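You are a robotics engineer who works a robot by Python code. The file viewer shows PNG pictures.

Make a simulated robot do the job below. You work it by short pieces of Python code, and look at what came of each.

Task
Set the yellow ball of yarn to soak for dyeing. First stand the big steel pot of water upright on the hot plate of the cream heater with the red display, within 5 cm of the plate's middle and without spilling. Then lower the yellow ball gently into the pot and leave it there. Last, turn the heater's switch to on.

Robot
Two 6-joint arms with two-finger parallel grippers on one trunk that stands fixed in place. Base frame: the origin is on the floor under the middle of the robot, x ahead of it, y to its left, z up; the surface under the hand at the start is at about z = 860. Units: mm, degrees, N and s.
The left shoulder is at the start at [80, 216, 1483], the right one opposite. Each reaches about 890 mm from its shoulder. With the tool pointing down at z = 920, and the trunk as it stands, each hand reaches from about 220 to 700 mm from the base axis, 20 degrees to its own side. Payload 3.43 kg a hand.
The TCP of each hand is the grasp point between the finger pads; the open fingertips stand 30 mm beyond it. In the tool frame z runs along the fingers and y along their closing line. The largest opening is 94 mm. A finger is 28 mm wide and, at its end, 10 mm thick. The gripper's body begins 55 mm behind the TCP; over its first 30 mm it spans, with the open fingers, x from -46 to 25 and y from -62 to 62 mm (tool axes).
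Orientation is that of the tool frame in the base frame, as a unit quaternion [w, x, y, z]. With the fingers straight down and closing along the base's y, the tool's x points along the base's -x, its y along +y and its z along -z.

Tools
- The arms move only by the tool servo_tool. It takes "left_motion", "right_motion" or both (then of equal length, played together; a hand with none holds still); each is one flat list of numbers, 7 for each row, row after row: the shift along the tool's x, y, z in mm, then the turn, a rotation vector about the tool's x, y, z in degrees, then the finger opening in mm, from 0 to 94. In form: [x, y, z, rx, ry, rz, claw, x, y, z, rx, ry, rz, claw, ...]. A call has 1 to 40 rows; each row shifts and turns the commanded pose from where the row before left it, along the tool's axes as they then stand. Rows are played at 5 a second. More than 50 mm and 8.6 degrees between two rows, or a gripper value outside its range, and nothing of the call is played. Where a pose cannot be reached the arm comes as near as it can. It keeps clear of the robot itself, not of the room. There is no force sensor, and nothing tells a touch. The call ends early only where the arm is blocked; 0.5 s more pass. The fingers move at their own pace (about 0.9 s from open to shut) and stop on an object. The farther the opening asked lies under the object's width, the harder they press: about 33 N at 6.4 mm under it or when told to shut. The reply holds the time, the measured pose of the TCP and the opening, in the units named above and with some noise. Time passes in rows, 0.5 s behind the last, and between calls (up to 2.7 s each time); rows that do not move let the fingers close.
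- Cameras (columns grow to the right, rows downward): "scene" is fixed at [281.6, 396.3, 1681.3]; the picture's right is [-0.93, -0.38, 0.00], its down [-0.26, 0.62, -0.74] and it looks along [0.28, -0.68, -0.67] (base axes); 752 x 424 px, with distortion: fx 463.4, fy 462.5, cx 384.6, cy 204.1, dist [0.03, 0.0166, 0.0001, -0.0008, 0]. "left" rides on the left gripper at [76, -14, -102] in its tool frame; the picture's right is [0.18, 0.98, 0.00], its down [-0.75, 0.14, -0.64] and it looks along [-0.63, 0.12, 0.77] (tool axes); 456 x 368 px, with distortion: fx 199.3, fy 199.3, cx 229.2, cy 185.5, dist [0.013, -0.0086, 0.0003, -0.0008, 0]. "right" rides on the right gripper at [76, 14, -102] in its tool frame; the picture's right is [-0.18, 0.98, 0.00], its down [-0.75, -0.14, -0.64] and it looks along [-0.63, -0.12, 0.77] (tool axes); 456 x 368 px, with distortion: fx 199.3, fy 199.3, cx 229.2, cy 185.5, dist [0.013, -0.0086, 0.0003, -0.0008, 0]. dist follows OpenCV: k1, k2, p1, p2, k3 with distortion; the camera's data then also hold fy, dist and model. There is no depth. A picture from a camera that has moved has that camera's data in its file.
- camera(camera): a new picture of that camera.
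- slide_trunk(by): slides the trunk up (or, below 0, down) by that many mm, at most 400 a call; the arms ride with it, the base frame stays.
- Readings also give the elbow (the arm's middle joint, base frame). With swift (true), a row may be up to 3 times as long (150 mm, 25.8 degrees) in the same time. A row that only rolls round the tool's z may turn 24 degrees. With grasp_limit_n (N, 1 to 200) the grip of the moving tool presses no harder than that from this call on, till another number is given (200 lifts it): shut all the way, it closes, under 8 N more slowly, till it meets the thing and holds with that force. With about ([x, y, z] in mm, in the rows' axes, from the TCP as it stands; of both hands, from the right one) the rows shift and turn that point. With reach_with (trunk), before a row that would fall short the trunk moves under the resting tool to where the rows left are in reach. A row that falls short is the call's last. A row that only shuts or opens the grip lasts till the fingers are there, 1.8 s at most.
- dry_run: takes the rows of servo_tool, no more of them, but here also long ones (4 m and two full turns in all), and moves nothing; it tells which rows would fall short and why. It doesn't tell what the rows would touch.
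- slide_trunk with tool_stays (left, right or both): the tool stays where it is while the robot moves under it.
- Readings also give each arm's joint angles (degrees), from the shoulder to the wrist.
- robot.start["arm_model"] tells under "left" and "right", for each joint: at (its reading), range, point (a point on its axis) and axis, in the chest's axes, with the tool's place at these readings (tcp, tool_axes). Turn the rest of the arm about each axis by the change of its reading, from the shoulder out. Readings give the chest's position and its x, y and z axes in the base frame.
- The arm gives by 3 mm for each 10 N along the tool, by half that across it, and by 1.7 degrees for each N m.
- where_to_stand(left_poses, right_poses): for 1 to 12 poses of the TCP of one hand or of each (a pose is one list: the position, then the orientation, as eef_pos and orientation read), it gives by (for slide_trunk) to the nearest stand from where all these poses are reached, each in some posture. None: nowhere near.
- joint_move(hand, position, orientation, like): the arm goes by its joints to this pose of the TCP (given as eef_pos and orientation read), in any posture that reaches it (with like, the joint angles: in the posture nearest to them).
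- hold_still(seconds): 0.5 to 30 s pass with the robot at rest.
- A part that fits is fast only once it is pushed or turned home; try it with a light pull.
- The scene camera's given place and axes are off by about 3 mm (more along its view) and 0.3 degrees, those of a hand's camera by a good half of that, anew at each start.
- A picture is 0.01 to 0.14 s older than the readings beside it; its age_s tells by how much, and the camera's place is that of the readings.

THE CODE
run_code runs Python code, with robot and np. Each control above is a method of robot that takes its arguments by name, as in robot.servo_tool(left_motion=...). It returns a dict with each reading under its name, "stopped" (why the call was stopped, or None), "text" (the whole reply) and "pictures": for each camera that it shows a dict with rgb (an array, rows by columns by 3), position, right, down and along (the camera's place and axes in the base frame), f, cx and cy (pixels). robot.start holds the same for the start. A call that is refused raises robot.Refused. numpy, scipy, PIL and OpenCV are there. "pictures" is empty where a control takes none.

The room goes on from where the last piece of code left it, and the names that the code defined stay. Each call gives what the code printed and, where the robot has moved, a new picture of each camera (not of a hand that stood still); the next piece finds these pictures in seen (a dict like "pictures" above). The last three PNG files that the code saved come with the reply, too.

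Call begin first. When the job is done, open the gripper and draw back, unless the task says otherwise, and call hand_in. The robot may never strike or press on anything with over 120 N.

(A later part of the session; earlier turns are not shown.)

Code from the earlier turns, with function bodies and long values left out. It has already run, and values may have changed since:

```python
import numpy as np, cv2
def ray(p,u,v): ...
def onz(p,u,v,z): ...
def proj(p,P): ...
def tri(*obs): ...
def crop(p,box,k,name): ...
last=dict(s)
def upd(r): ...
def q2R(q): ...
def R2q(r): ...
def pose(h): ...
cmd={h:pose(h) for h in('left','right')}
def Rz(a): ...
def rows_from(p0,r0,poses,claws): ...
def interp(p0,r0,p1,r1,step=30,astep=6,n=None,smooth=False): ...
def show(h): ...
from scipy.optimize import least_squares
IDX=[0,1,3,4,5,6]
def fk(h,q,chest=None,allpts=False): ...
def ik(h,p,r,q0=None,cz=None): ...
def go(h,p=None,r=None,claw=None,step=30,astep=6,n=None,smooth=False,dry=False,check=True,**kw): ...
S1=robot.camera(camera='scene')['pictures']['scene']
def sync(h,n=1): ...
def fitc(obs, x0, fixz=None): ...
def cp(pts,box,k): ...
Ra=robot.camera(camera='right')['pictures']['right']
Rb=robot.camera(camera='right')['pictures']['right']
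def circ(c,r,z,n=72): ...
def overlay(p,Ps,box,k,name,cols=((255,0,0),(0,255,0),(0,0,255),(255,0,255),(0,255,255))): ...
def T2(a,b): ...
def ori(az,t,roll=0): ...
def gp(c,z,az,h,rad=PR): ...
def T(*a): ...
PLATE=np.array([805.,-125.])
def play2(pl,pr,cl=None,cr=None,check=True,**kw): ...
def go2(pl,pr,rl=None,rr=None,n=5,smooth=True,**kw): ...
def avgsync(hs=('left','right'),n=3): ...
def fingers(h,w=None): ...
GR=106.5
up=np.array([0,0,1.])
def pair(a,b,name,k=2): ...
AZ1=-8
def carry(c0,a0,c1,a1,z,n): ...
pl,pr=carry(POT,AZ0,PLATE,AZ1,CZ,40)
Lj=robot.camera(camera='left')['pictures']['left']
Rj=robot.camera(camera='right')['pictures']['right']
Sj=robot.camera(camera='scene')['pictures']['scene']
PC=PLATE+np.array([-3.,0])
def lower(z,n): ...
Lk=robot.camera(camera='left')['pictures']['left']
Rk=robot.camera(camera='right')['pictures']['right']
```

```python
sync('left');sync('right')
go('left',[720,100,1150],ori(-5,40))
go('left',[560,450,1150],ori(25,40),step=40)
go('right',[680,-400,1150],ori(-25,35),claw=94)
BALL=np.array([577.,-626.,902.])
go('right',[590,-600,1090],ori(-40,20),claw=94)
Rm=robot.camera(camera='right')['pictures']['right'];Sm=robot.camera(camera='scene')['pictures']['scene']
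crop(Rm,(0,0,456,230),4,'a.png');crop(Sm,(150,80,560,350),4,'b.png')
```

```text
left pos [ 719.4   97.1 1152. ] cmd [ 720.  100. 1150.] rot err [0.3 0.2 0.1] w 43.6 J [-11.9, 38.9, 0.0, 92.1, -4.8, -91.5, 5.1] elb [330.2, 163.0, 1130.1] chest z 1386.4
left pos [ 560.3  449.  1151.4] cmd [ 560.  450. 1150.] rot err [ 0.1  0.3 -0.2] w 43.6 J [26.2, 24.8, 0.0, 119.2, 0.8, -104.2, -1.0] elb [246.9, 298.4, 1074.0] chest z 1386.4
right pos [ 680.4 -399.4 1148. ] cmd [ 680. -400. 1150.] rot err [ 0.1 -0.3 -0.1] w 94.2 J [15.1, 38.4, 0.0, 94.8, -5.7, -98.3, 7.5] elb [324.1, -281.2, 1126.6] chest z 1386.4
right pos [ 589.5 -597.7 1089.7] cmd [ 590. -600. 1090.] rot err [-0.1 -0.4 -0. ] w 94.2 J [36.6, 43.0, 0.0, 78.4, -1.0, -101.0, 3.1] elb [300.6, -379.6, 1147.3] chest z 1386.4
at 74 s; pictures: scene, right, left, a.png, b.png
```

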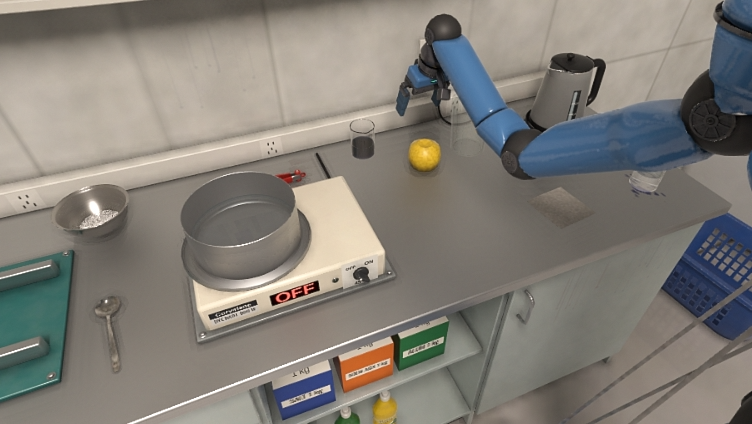

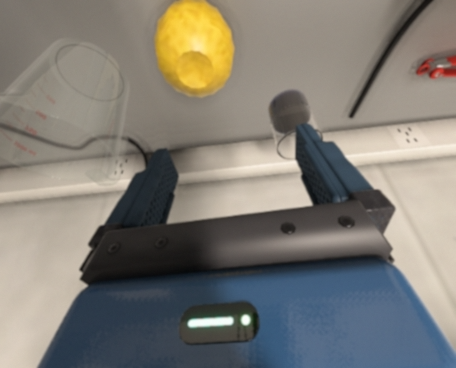

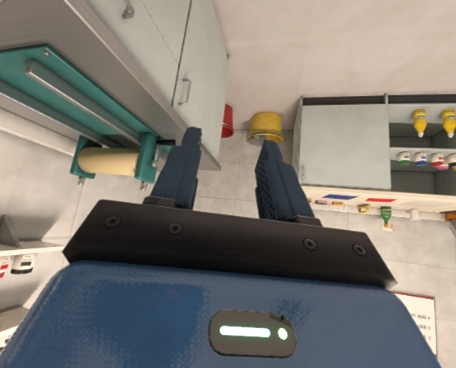

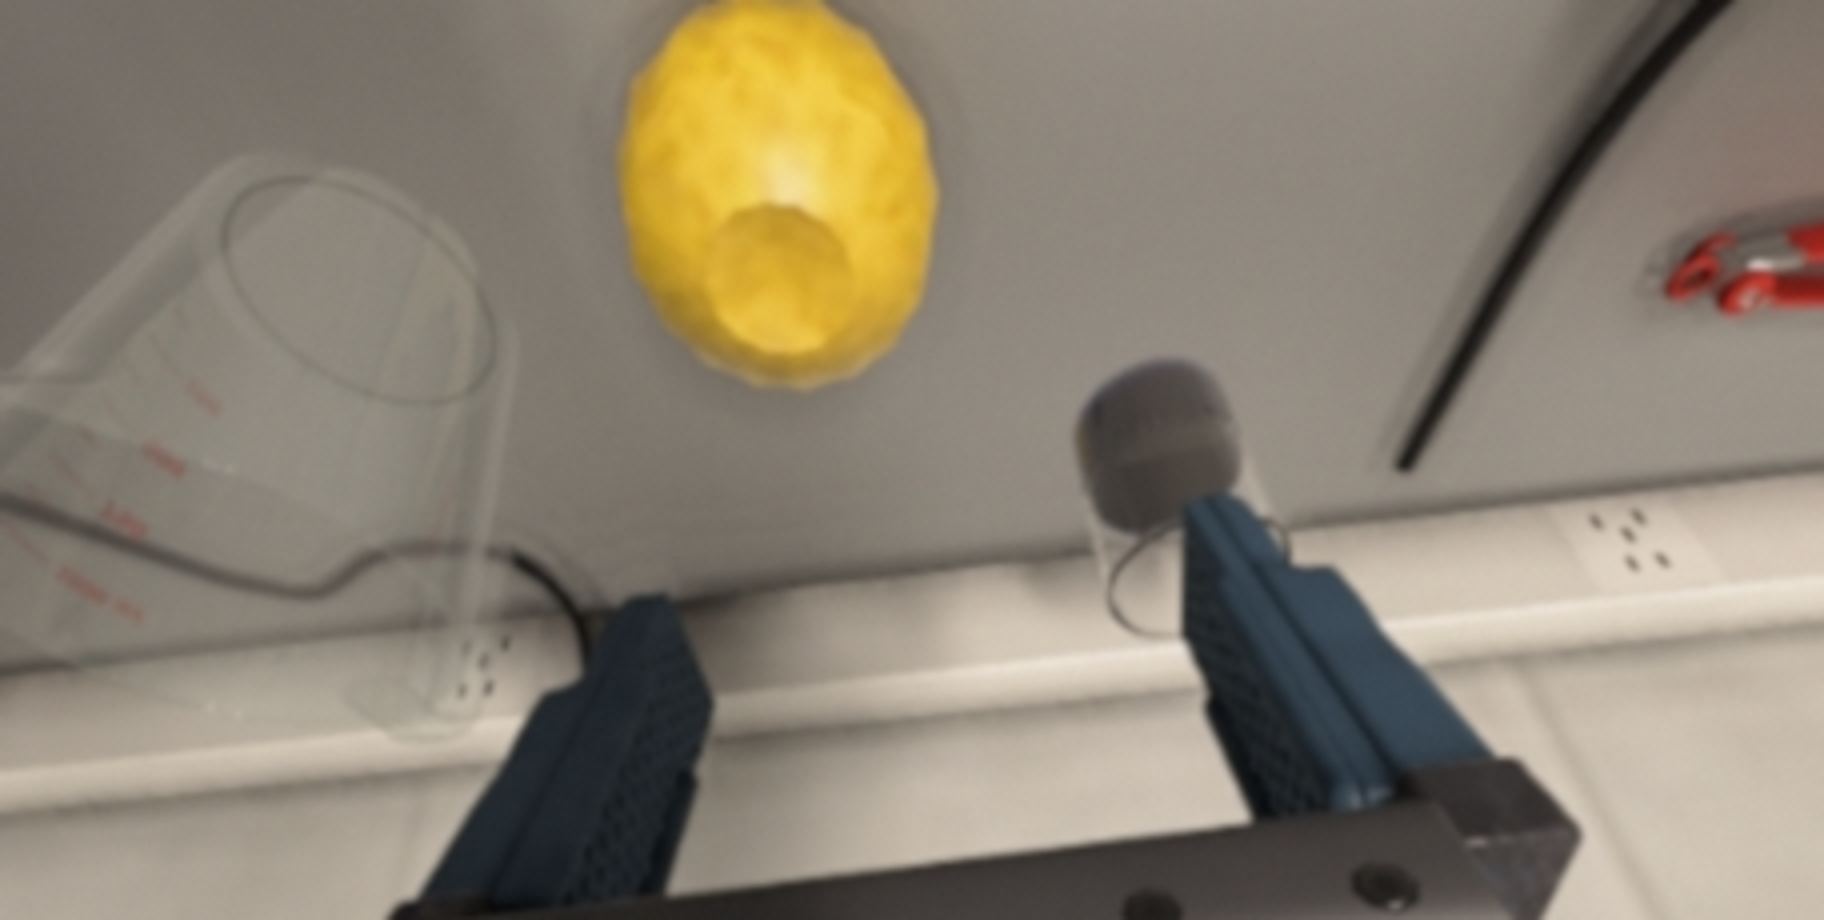

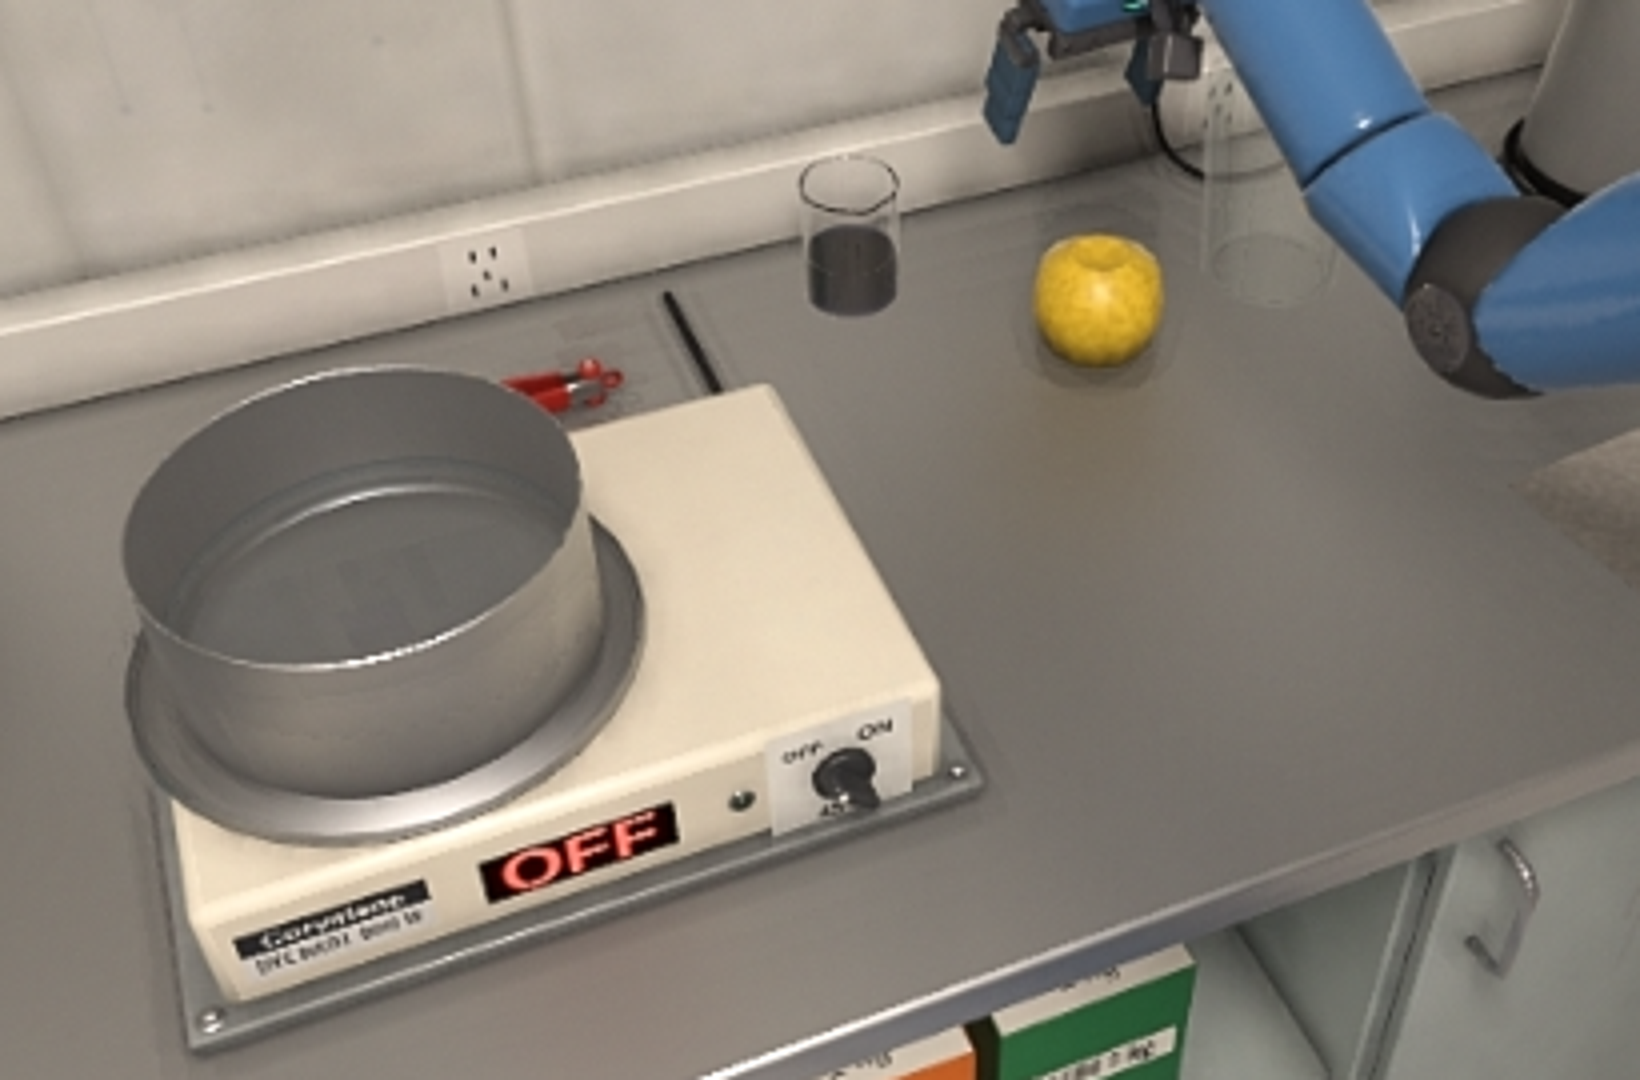

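```python
def ballcont(p,c=BALL,k=4):
    img=cv2.resize(p['rgb'],None,fx=k,fy=k,interpolation=cv2.INTER_CUBIC).astype(float)
    y=(img[...,0]+img[...,1])/2-img[...,2]
    y=y/(img[...,:2].mean(2)+30)
    m=(y>0.42).astype(np.uint8)
    cs,_=cv2.findContours(m,cv2.RETR_EXTERNAL,cv2.CHAIN_APPROX_NONE)
    uv=proj(p,c)[0]*k
    cs=[x for x in cs if cv2.contourArea(x)>500]
    cc=min(cs,key=lambda x:np.linalg.norm(x[:,0].mean(0)-uv))[:,0].astype(float)
    cc=cc[(cc[:,1]>3)&(cc[:,0]>3)]
    return (cc+.5)/k-.5
def fitsph(obs,x0):
    rays=[ray(p,u,v) for p,pts in obs for u,v in pts]
    Oo=np.array([r[0] for r in rays]);D=np.array([r[1] for r in rays])
    def f(x):
        sc=np.array([1,1,x[3]/x[4]])
        o=(Oo-x[:3])*sc;d=D*sc;d/=np.linalg.norm(d,axis=1)[:,None]
        return np.linalg.norm(np.cross(o,d),axis=1)-x[3]
    so=least_squares(f,x0);return so.x,so.fun
obs=[(p,ballcont(p)[::25]) for p in (Rb,Rm,Sm)]
for o in (obs,obs[:2]):
    x,res=fitsph(o,[577,-626,902,45,43]);print(x,res.std(),np.abs(res).max())
print(res)
print('jug',tri((Rm,360/4,290/4),(Ra,836/4,398/4)),tri((Rm,410/4,705/4),(S1,1145/2.5,248/2.5)))
```

```text
[ 578.8 -626.1  904.7   44.    47.5] 1.3150411989743382 2.7856329061312124
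[ 574.8 -619.2  922.8   41.1   46.2] 0.835937268830039 1.8225381019335103
[ 1.3  0.2  0.5 -0.  -0.2  0.2  1.2  0.8  0.3  0.9  0.5  0.5  0.9  0.4  0.6  0.7 -0.3  0.  -0.1  0.3  1.   0.4  1.1  1.   1.8  1.1  1.6  0.8  1.3 -0.8 -0.7 -1.  -1.5
 -0.6 -1.1 -1.2 -0.8 -0.7 -0.9 -0.6  0.8  0.7  0.7  0.2 -0.4 -1.4 -0.9 -0.7 -1.  -0.5 -0.5  0.9  0.5  1.  -0.3 -1.  -0.9 -0.3 -0.8 -0.6 -0.  -1.2 -1.2 -0.6 -0.9 -0.4]
jug (array([ 486.4, -767.8,  855.4]), [0.6, 0.6]) (array([ 540.9, -799.3,  998.2]), [1.9, 1.9])
at 74 s; pictures: none, as the robot has not moved
```

```python
BALL=np.array([577.,-626.,904.]);BT=20;BAZ=-38
rb=ori(BAZ,BT);zb=rb.apply([0,0,1]);rp=ori(7,BT);zp=rp.apply([0,0,1])
for cz in (1386,1340,1300):
    print(cz)
    for nm,p,r in (('pick',BALL-15*zb,rb),('up',BALL-15*zb+[0,0,215],rb),('mid',np.array([700,-380,1135]),ori(-15,BT)),('over',np.array([800,-126,1135]),rp),('in',np.array([800,-126,1012]),rp)):
        q,e=ik('right',p,r,q0=last['right_joint angles'],cz=cz);print('  ',nm,q[IDX],round(e,1))
sync('right')
go('right',BALL-120*zb,rb,step=20)
Rn=robot.camera(camera='right')['pictures']['right']
crop(Rn,(100,0,360,230),6,'a.png')
```

```text
1386
   pick [ 39.8  37.3  57.7   0.7 -75.   -1.9] 0.0
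   up [  39.8   47.2   79.2    0.7 -106.4   -1.5] 0.0
   mid [  14.9   47.6   78.8   -0.  -106.4    0.1] 0.0
   over [ -7.1  63.9  44.9  -0.  -88.8   0.1] 0.0
   in [ -7.1  62.2  26.4  -0.  -68.5   0.1] 0.0
1340
   pick [ 39.8  37.6  65.2   0.6 -82.9  -1.8] 0.0
   up [  39.8   51.3   80.1    0.7 -111.5   -1.5] 0.0
   mid [  14.9   51.8   79.6   -0.  -111.4    0.1] 0.0
   over [ -7.1  67.2  46.4  -0.  -93.6   0.1] 0.0
   in [ -7.1  60.9  37.2  -0.  -78.1   0.1] 0.0
1300
   pick [ 39.8  38.9  70.3   0.6 -89.2  -1.7] 0.0
   up [  39.8   55.3   80.1    0.7 -115.    -1.4] 1.9
   mid [  14.9   55.8   79.5   -0.  -115.     0.1] 1.4
   over [ -7.1  70.9  46.1  -0.  -97.    0.1] 0.0
   in [ -7.1  62.   42.2  -0.  -84.2   0.1] 0.0
right pos [ 543.9 -601.7 1015.9] cmd [ 544.7 -600.7 1016.8] rot err [-0.1  0.  -0.4] w 94.2 J [39.9, 33.4, 0.0, 82.2, 0.3, -95.5, -1.3] elb [256.3, -364.1, 1105.8] chest z 1386.4
at 76 s; pictures: scene, right, a.png
```

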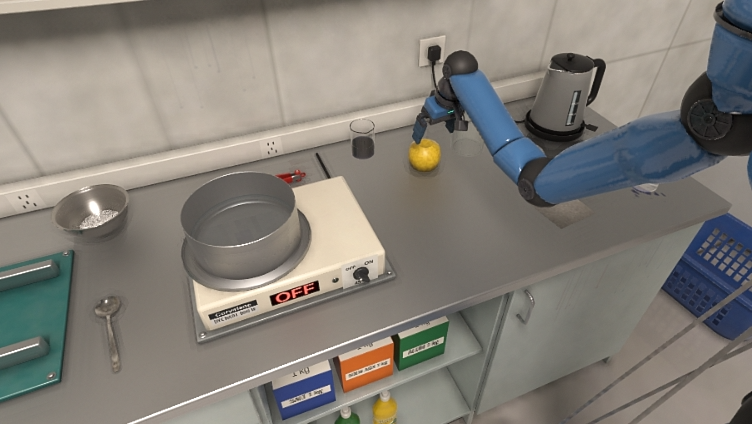

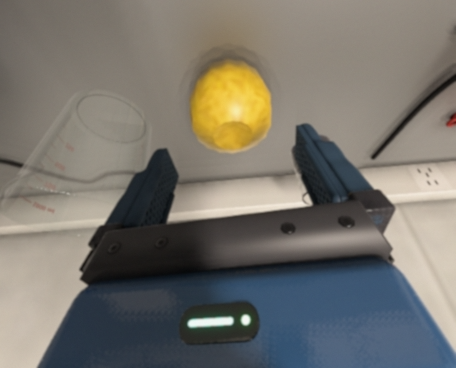

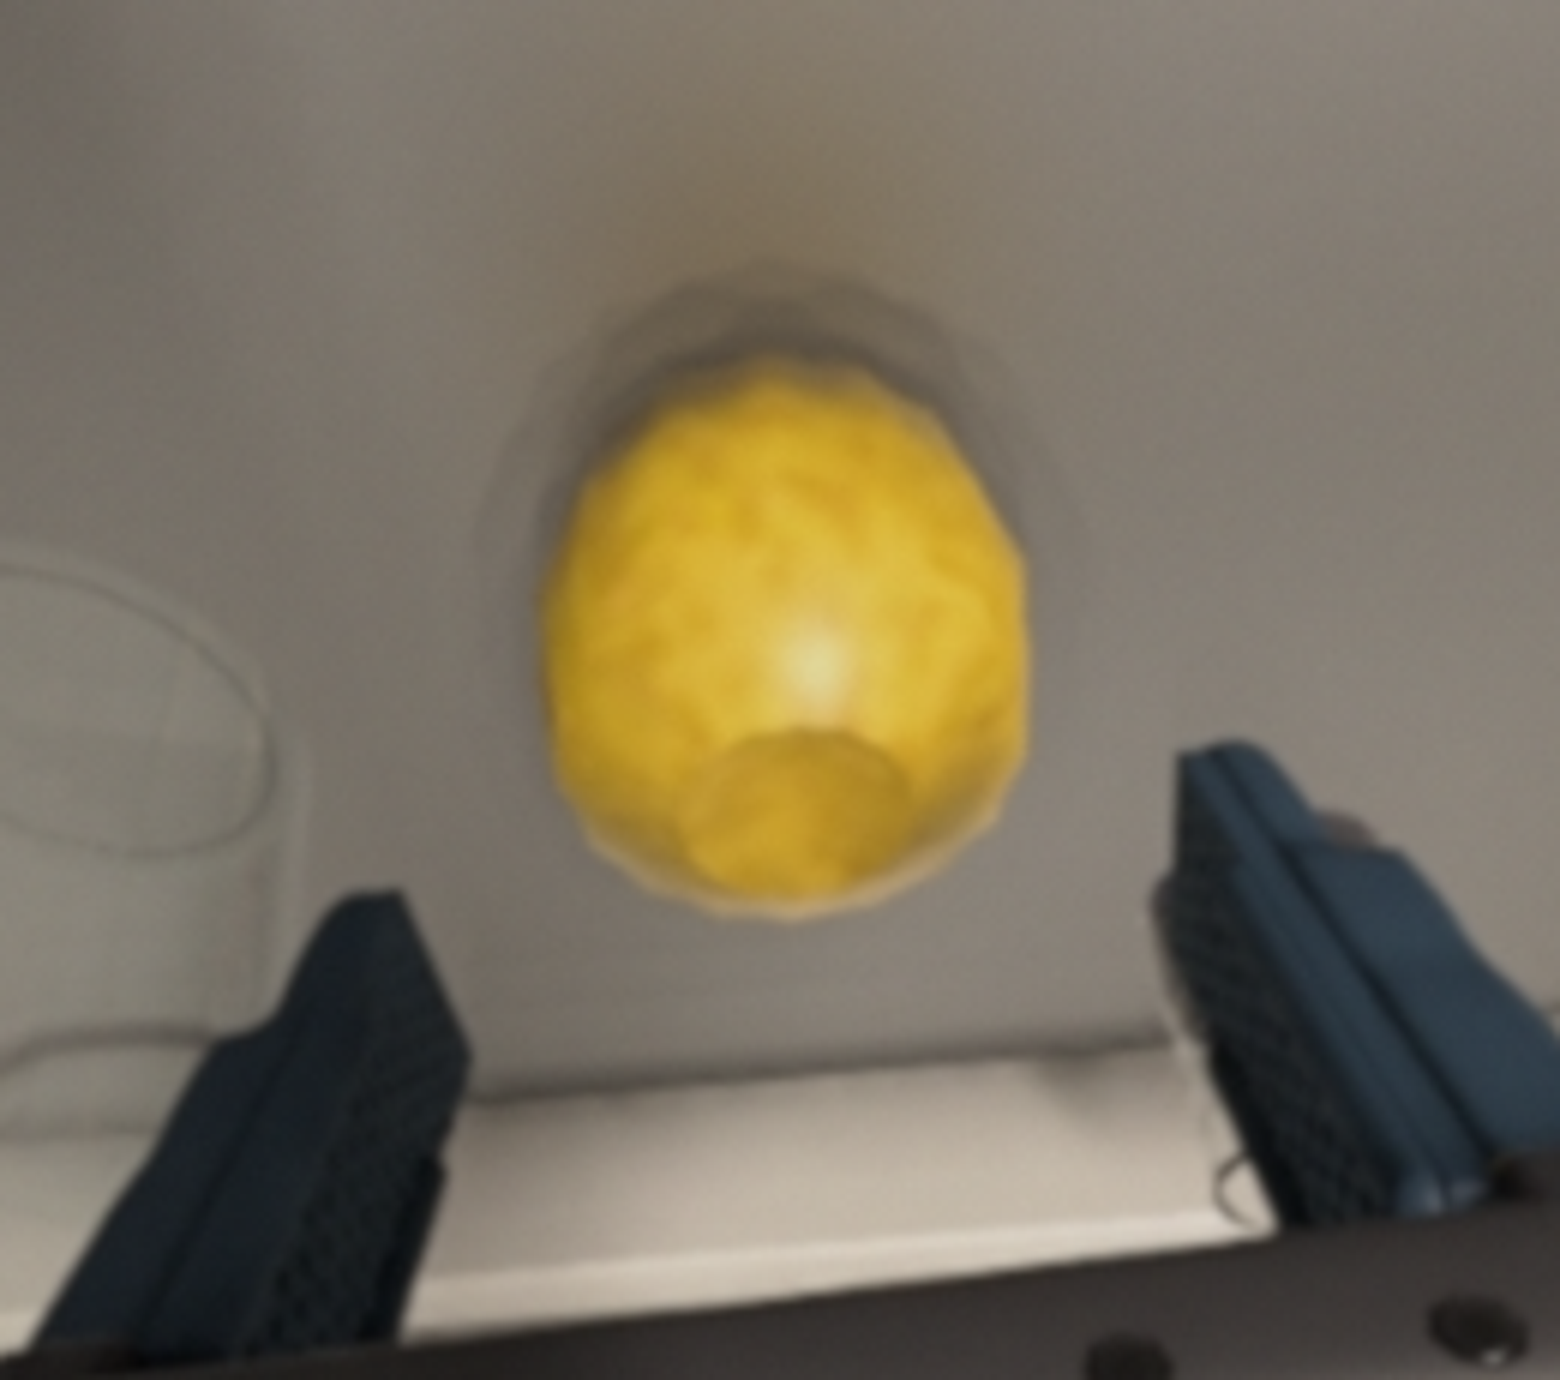

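```python
def toolcam(p,h):
    P,Rr=pose(h); q=dict(p)
    q['position']=Rr.inv().apply(p['position']-P)
    for k in('right','down','along'): q[k]=Rr.inv().apply(p[k])
    return q
tc=toolcam(Rn,'right');print(tc['position'])
for uv in cp([(400,890),(470,1055),(1178,757),(1178,955)],(100,0),6): print(onz(tc,*uv,30))
def lateral(p,h,zc):
    tc=toolcam(p,h); cc=ballcont(p)
    # rays in the tool frame, sideways extent at the ball's distance
    o=tc['position']; D=np.array([ray(tc,u,v)[1] for u,v in cc])
    c=np.array([0,0,zc]); fw=c-o; fw[1]=0; dist=np.linalg.norm(fw); fw/=dist
    ang=np.arctan2(D[:,1],D@fw)
    a0,a1=ang.min(),ang.max(); am=(a0+a1)/2
    return o[1]+dist*np.tan(am), 2*dist/np.cos(am)*np.sin((a1-a0)/2)
print('y offset,width',lateral(Rn,'right',120))
go('right',BALL-78*zb,rb,step=15)
Ro=robot.camera(camera='right')['pictures']['right']
print('y offset,width',lateral(Ro,'right',78))
obs=[(p,ballcont(p)[::25]) for p in (Rb,Rm,Rn,Ro)]
x,res=fitsph(obs,[577,-626,902,45,43]);print(x,res.std(),np.abs(res).max())
crop(Ro,(100,0,360,230),6,'a.png')
```

```text
[  75.4   14.7 -102.6]
[ 11.1 -45.4  30. ]
[-15.  -45.8  30. ]
[10.9 49.5 30. ]
[-16.4  50.2  30. ]
y offset,width (np.float64(0.7825915654156255), np.float64(87.72575947725976))
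right pos [ 554.8 -610.5  977.3] cmd [ 556.  -609.6  977.3] rot err [-0.1  0.1 -0.4] w 94.2 J [39.9, 33.9, 0.0, 74.0, 0.4, -87.8, -1.5] elb [260.8, -363.6, 1108.3] chest z 1386.4
y offset,width (np.float64(0.3951411855909157), np.float64(86.40229863866126))
[ 579.6 -629.3  899.1   45.    43.6] 1.3728236187674474 3.7715713022336246
at 77 s; pictures: scene, right, a.png
```

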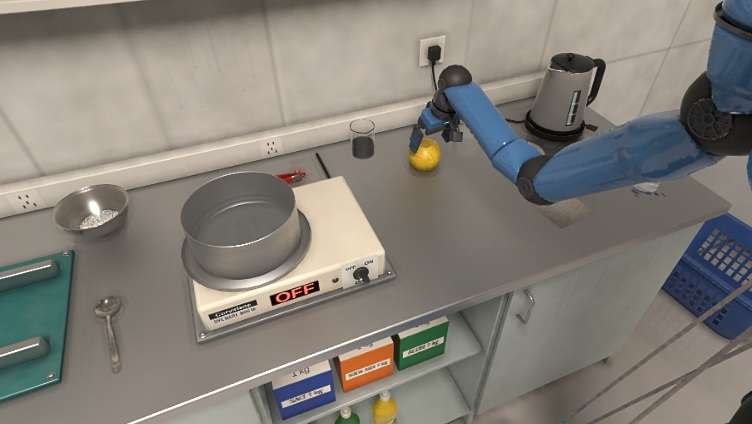

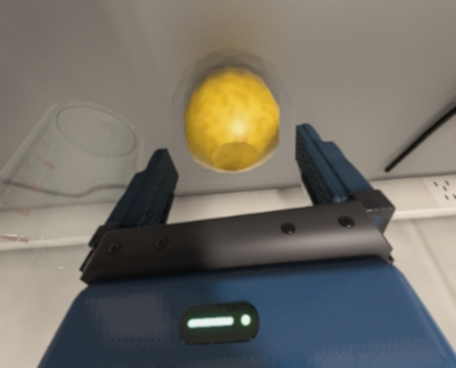

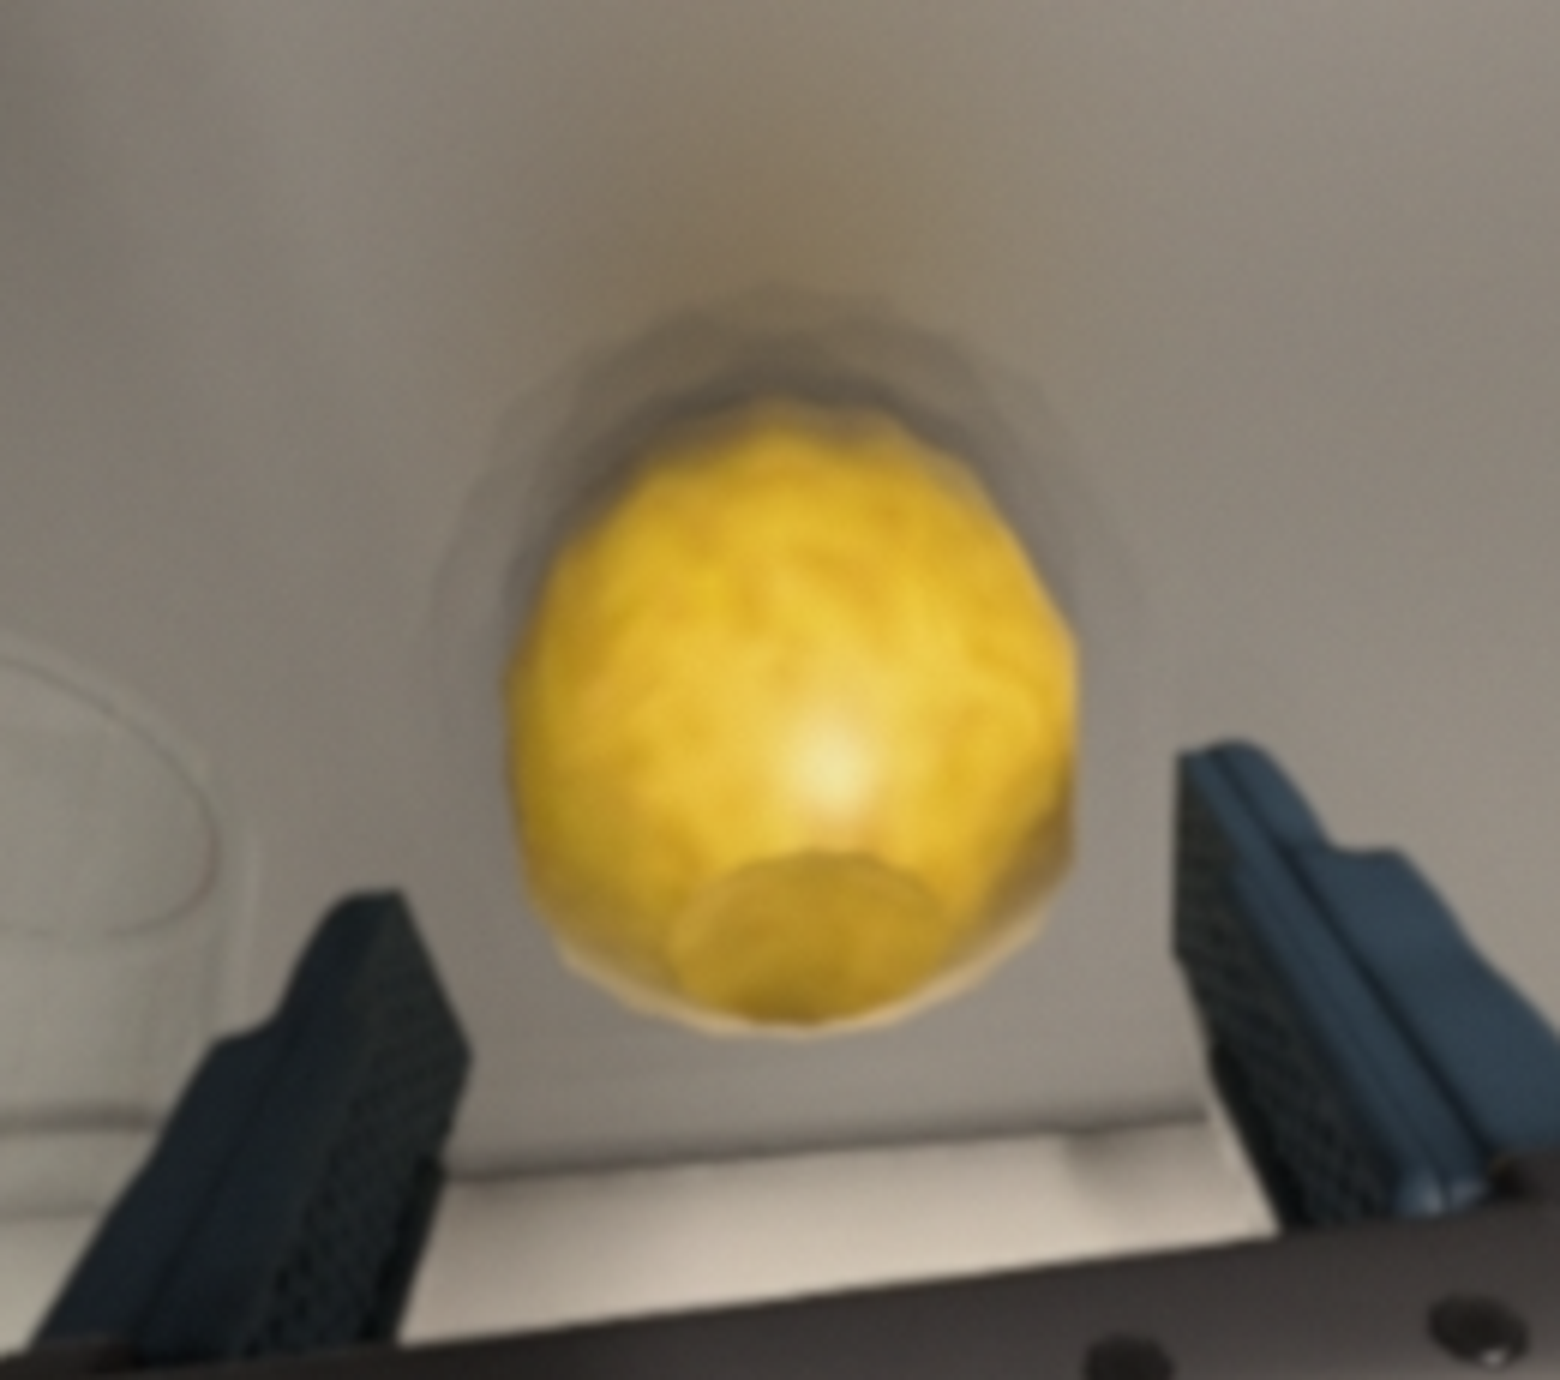

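```python
yb=rb.apply([0,1,0])
B2=BALL-1.6*yb+np.array([0.8,-0.6,-1.5])
go('right',B2-50*zb,rb,step=8)
Rp=robot.camera(camera='right')['pictures']['right']
yo=lateral(Rp,'right',50);print(yo)
B2=B2+np.clip(yo[0]-2.2,-2,2)*yb
go('right',B2-13*zb,rb,step=6)
Rq=robot.camera(camera='right')['pictures']['right']
crop(Rq,(100,0,360,230),5,'a.png')
crop(robot.camera(camera='scene')['pictures']['scene'],(370,80,510,190),8,'b.png')
```

```text
right pos [ 562.2 -618.2  949.4] cmd [ 563.3 -617.3  949.5] rot err [-0.2  0.1 -0.5] w 94.2 J [40.0, 35.2, 0.0, 66.8, 0.4, -81.9, -1.6] elb [262.1, -370.2, 1112.7] chest z 1386.4
(np.float64(2.880530157192508), np.float64(87.21570780545541))
right pos [ 572.8 -625.8  914.5] cmd [ 573.7 -624.6  914.7] rot err [-0.2  0.1 -0.5] w 94.2 J [39.9, 37.9, 0.0, 55.7, 0.3, -73.6, -1.5] elb [273.4, -377.4, 1124.8] chest z 1386.4
at 80 s; pictures: scene, right, a.png, b.png
```

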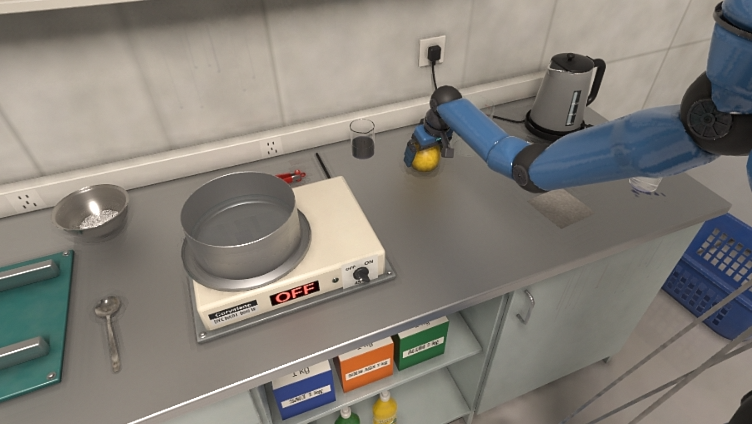

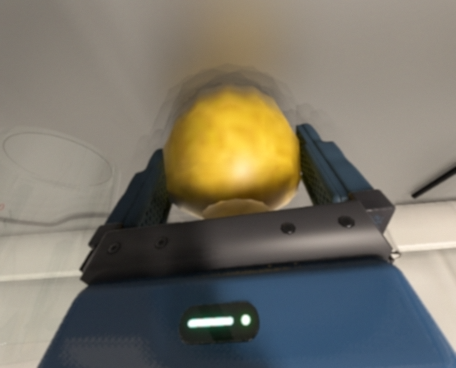

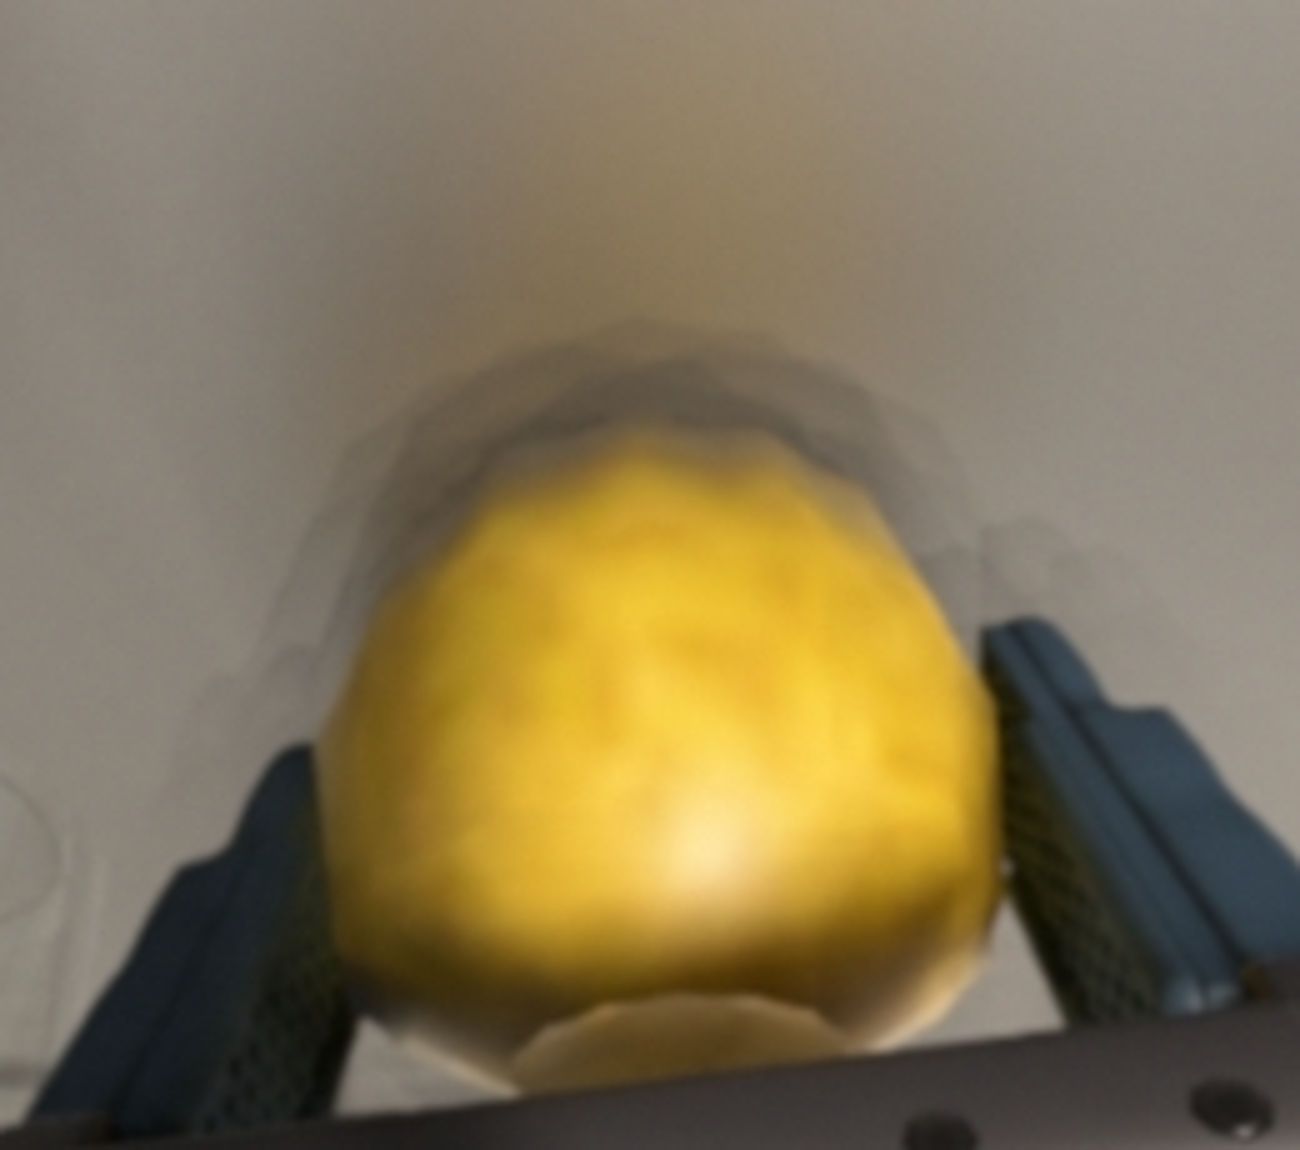

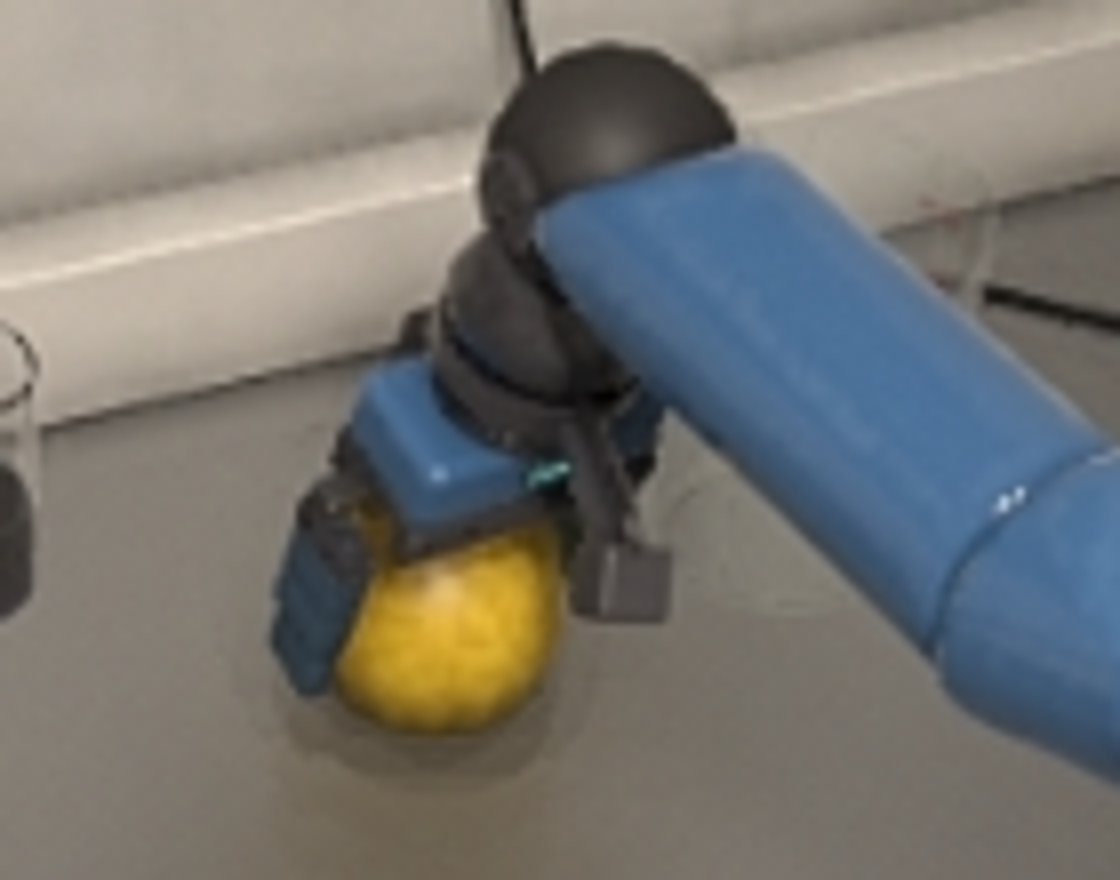

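```python
go('right',claw=0,n=6,grasp_limit_n=12)
Rr1=robot.camera(camera='right')['pictures']['right']
PICKZ=pose('right')[0][2]
go('right',cmd['right'][0]+30*up,n=6,smooth=True)
Rr2=robot.camera(camera='right')['pictures']['right']
pair(Rr1,Rr2,'a.png')
```

```text
right pos [ 573.  -625.3  914. ] cmd [ 573.7 -624.6  914.7] rot err [-0.3  0.1 -0.4] w 76.0 J [39.7, 38.0, 0.0, 55.5, 0.1, -73.4, -1.4] elb [272.9, -377.0, 1124.2] chest z 1386.4
right pos [ 573.7 -627.   943.4] cmd [ 573.7 -624.6  944.7] rot err [ 0.1  0.1 -0.4] w 68.1 J [40.0, 38.1, 0.0, 60.5, 0.6, -78.8, -1.6] elb [272.7, -379.0, 1126.2] chest z 1386.4
at 84 s; pictures: scene, right, a.png
```

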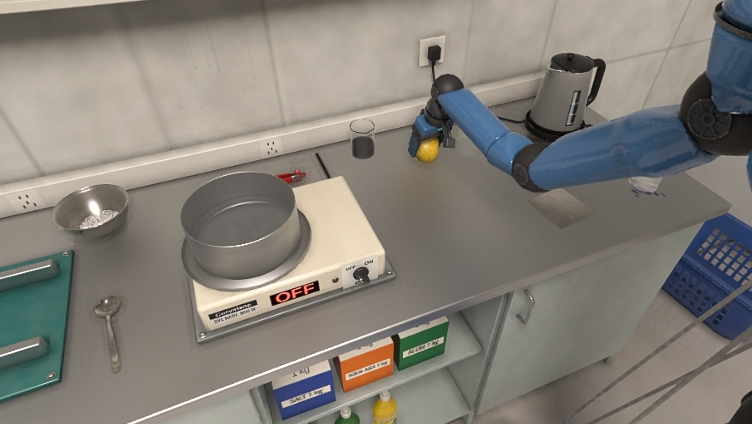

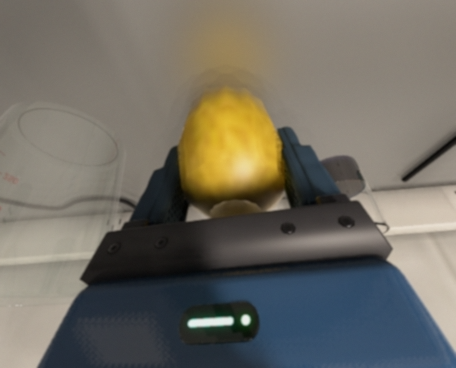

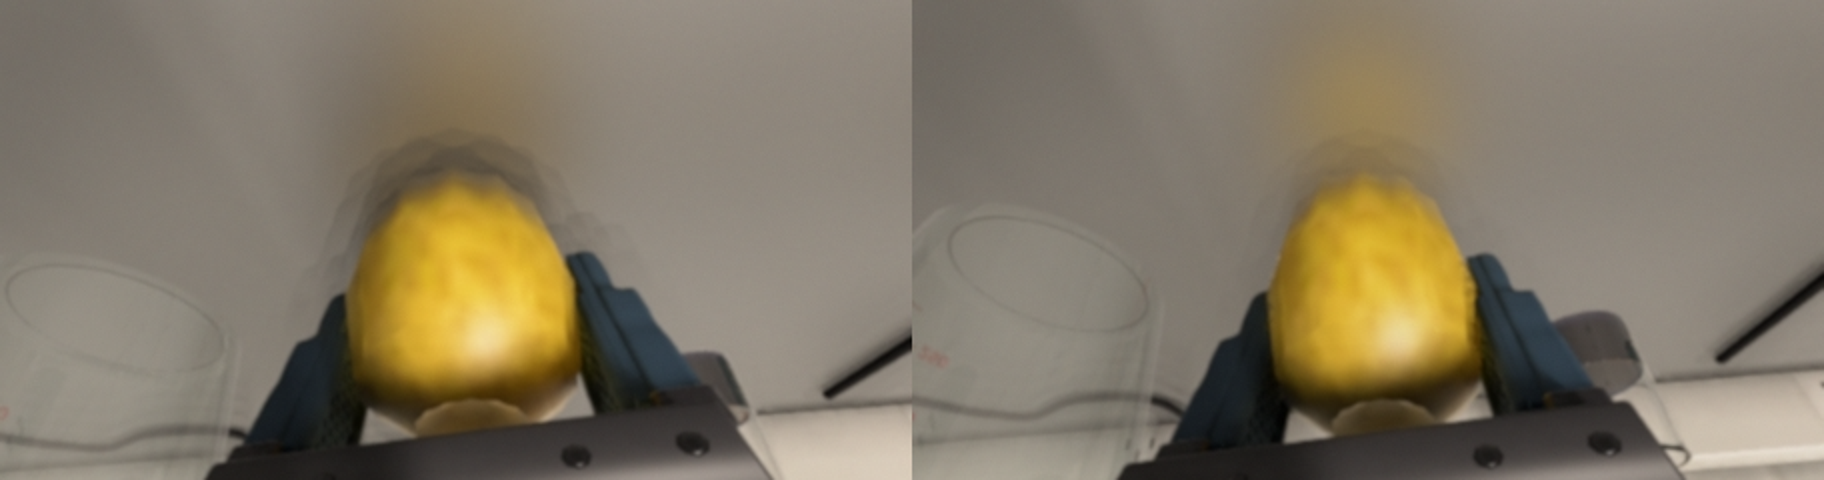

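```python
upd(robot.hold_still(seconds=1.0));print(last['right_width'])
if last['right_width']<64: 
    go('right',claw=68,n=2)
go('right',[575,-622,1140],n=14,smooth=True)
```

```text
65.6
right pos [ 576.4 -624.2 1138.6] cmd [ 575. -622. 1140.] rot err [ 0.1  0.2 -0.3] w 64.4 J [39.5, 48.2, 0.0, 78.2, 0.2, -106.6, -1.0] elb [306.2, -401.7, 1174.5] chest z 1386.4
at 88 s; pictures: scene, right
```

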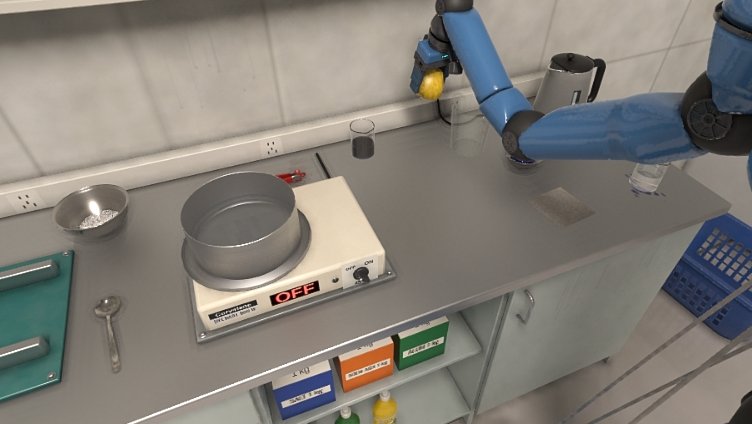

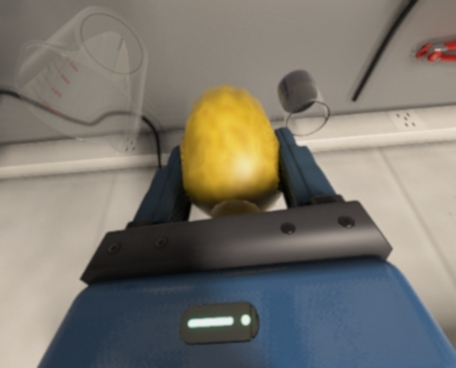

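```python
IN=np.array([PLATE[0]-3,PLATE[1],0.])
go('right',IN+1140*up,rp,n=24,smooth=True)
go('right',IN+1060*up,rp,n=12,smooth=True)
Rs=robot.camera(camera='right')['pictures']['right']
overlay(Rs,[circ(PLATE,108.5,1054,120),circ(PLATE,106,986,120)],(0,0,456,230),3,'a.png')
crop(robot.camera(camera='scene')['pictures']['scene'],(140,70,400,310),5,'b.png')
```

```text
right pos [ 803.7 -126.4 1137.5] cmd [ 802. -125. 1140.] rot err [-0.   0.3 -0.4] w 64.4 J [-7.1, 65.6, 0.0, 41.7, -0.2, -87.7, 0.6] elb [423.0, -174.8, 1274.2] chest z 1386.4
right pos [ 803.6 -126.3 1056.6] cmd [ 802. -125. 1060.] rot err [ 0.1  0.4 -0.5] w 64.4 J [-7.1, 62.8, 0.0, 33.1, -0.2, -76.3, 0.6] elb [418.1, -174.4, 1255.1] chest z 1386.4
at 97 s; pictures: scene, right, a.png, b.png
```

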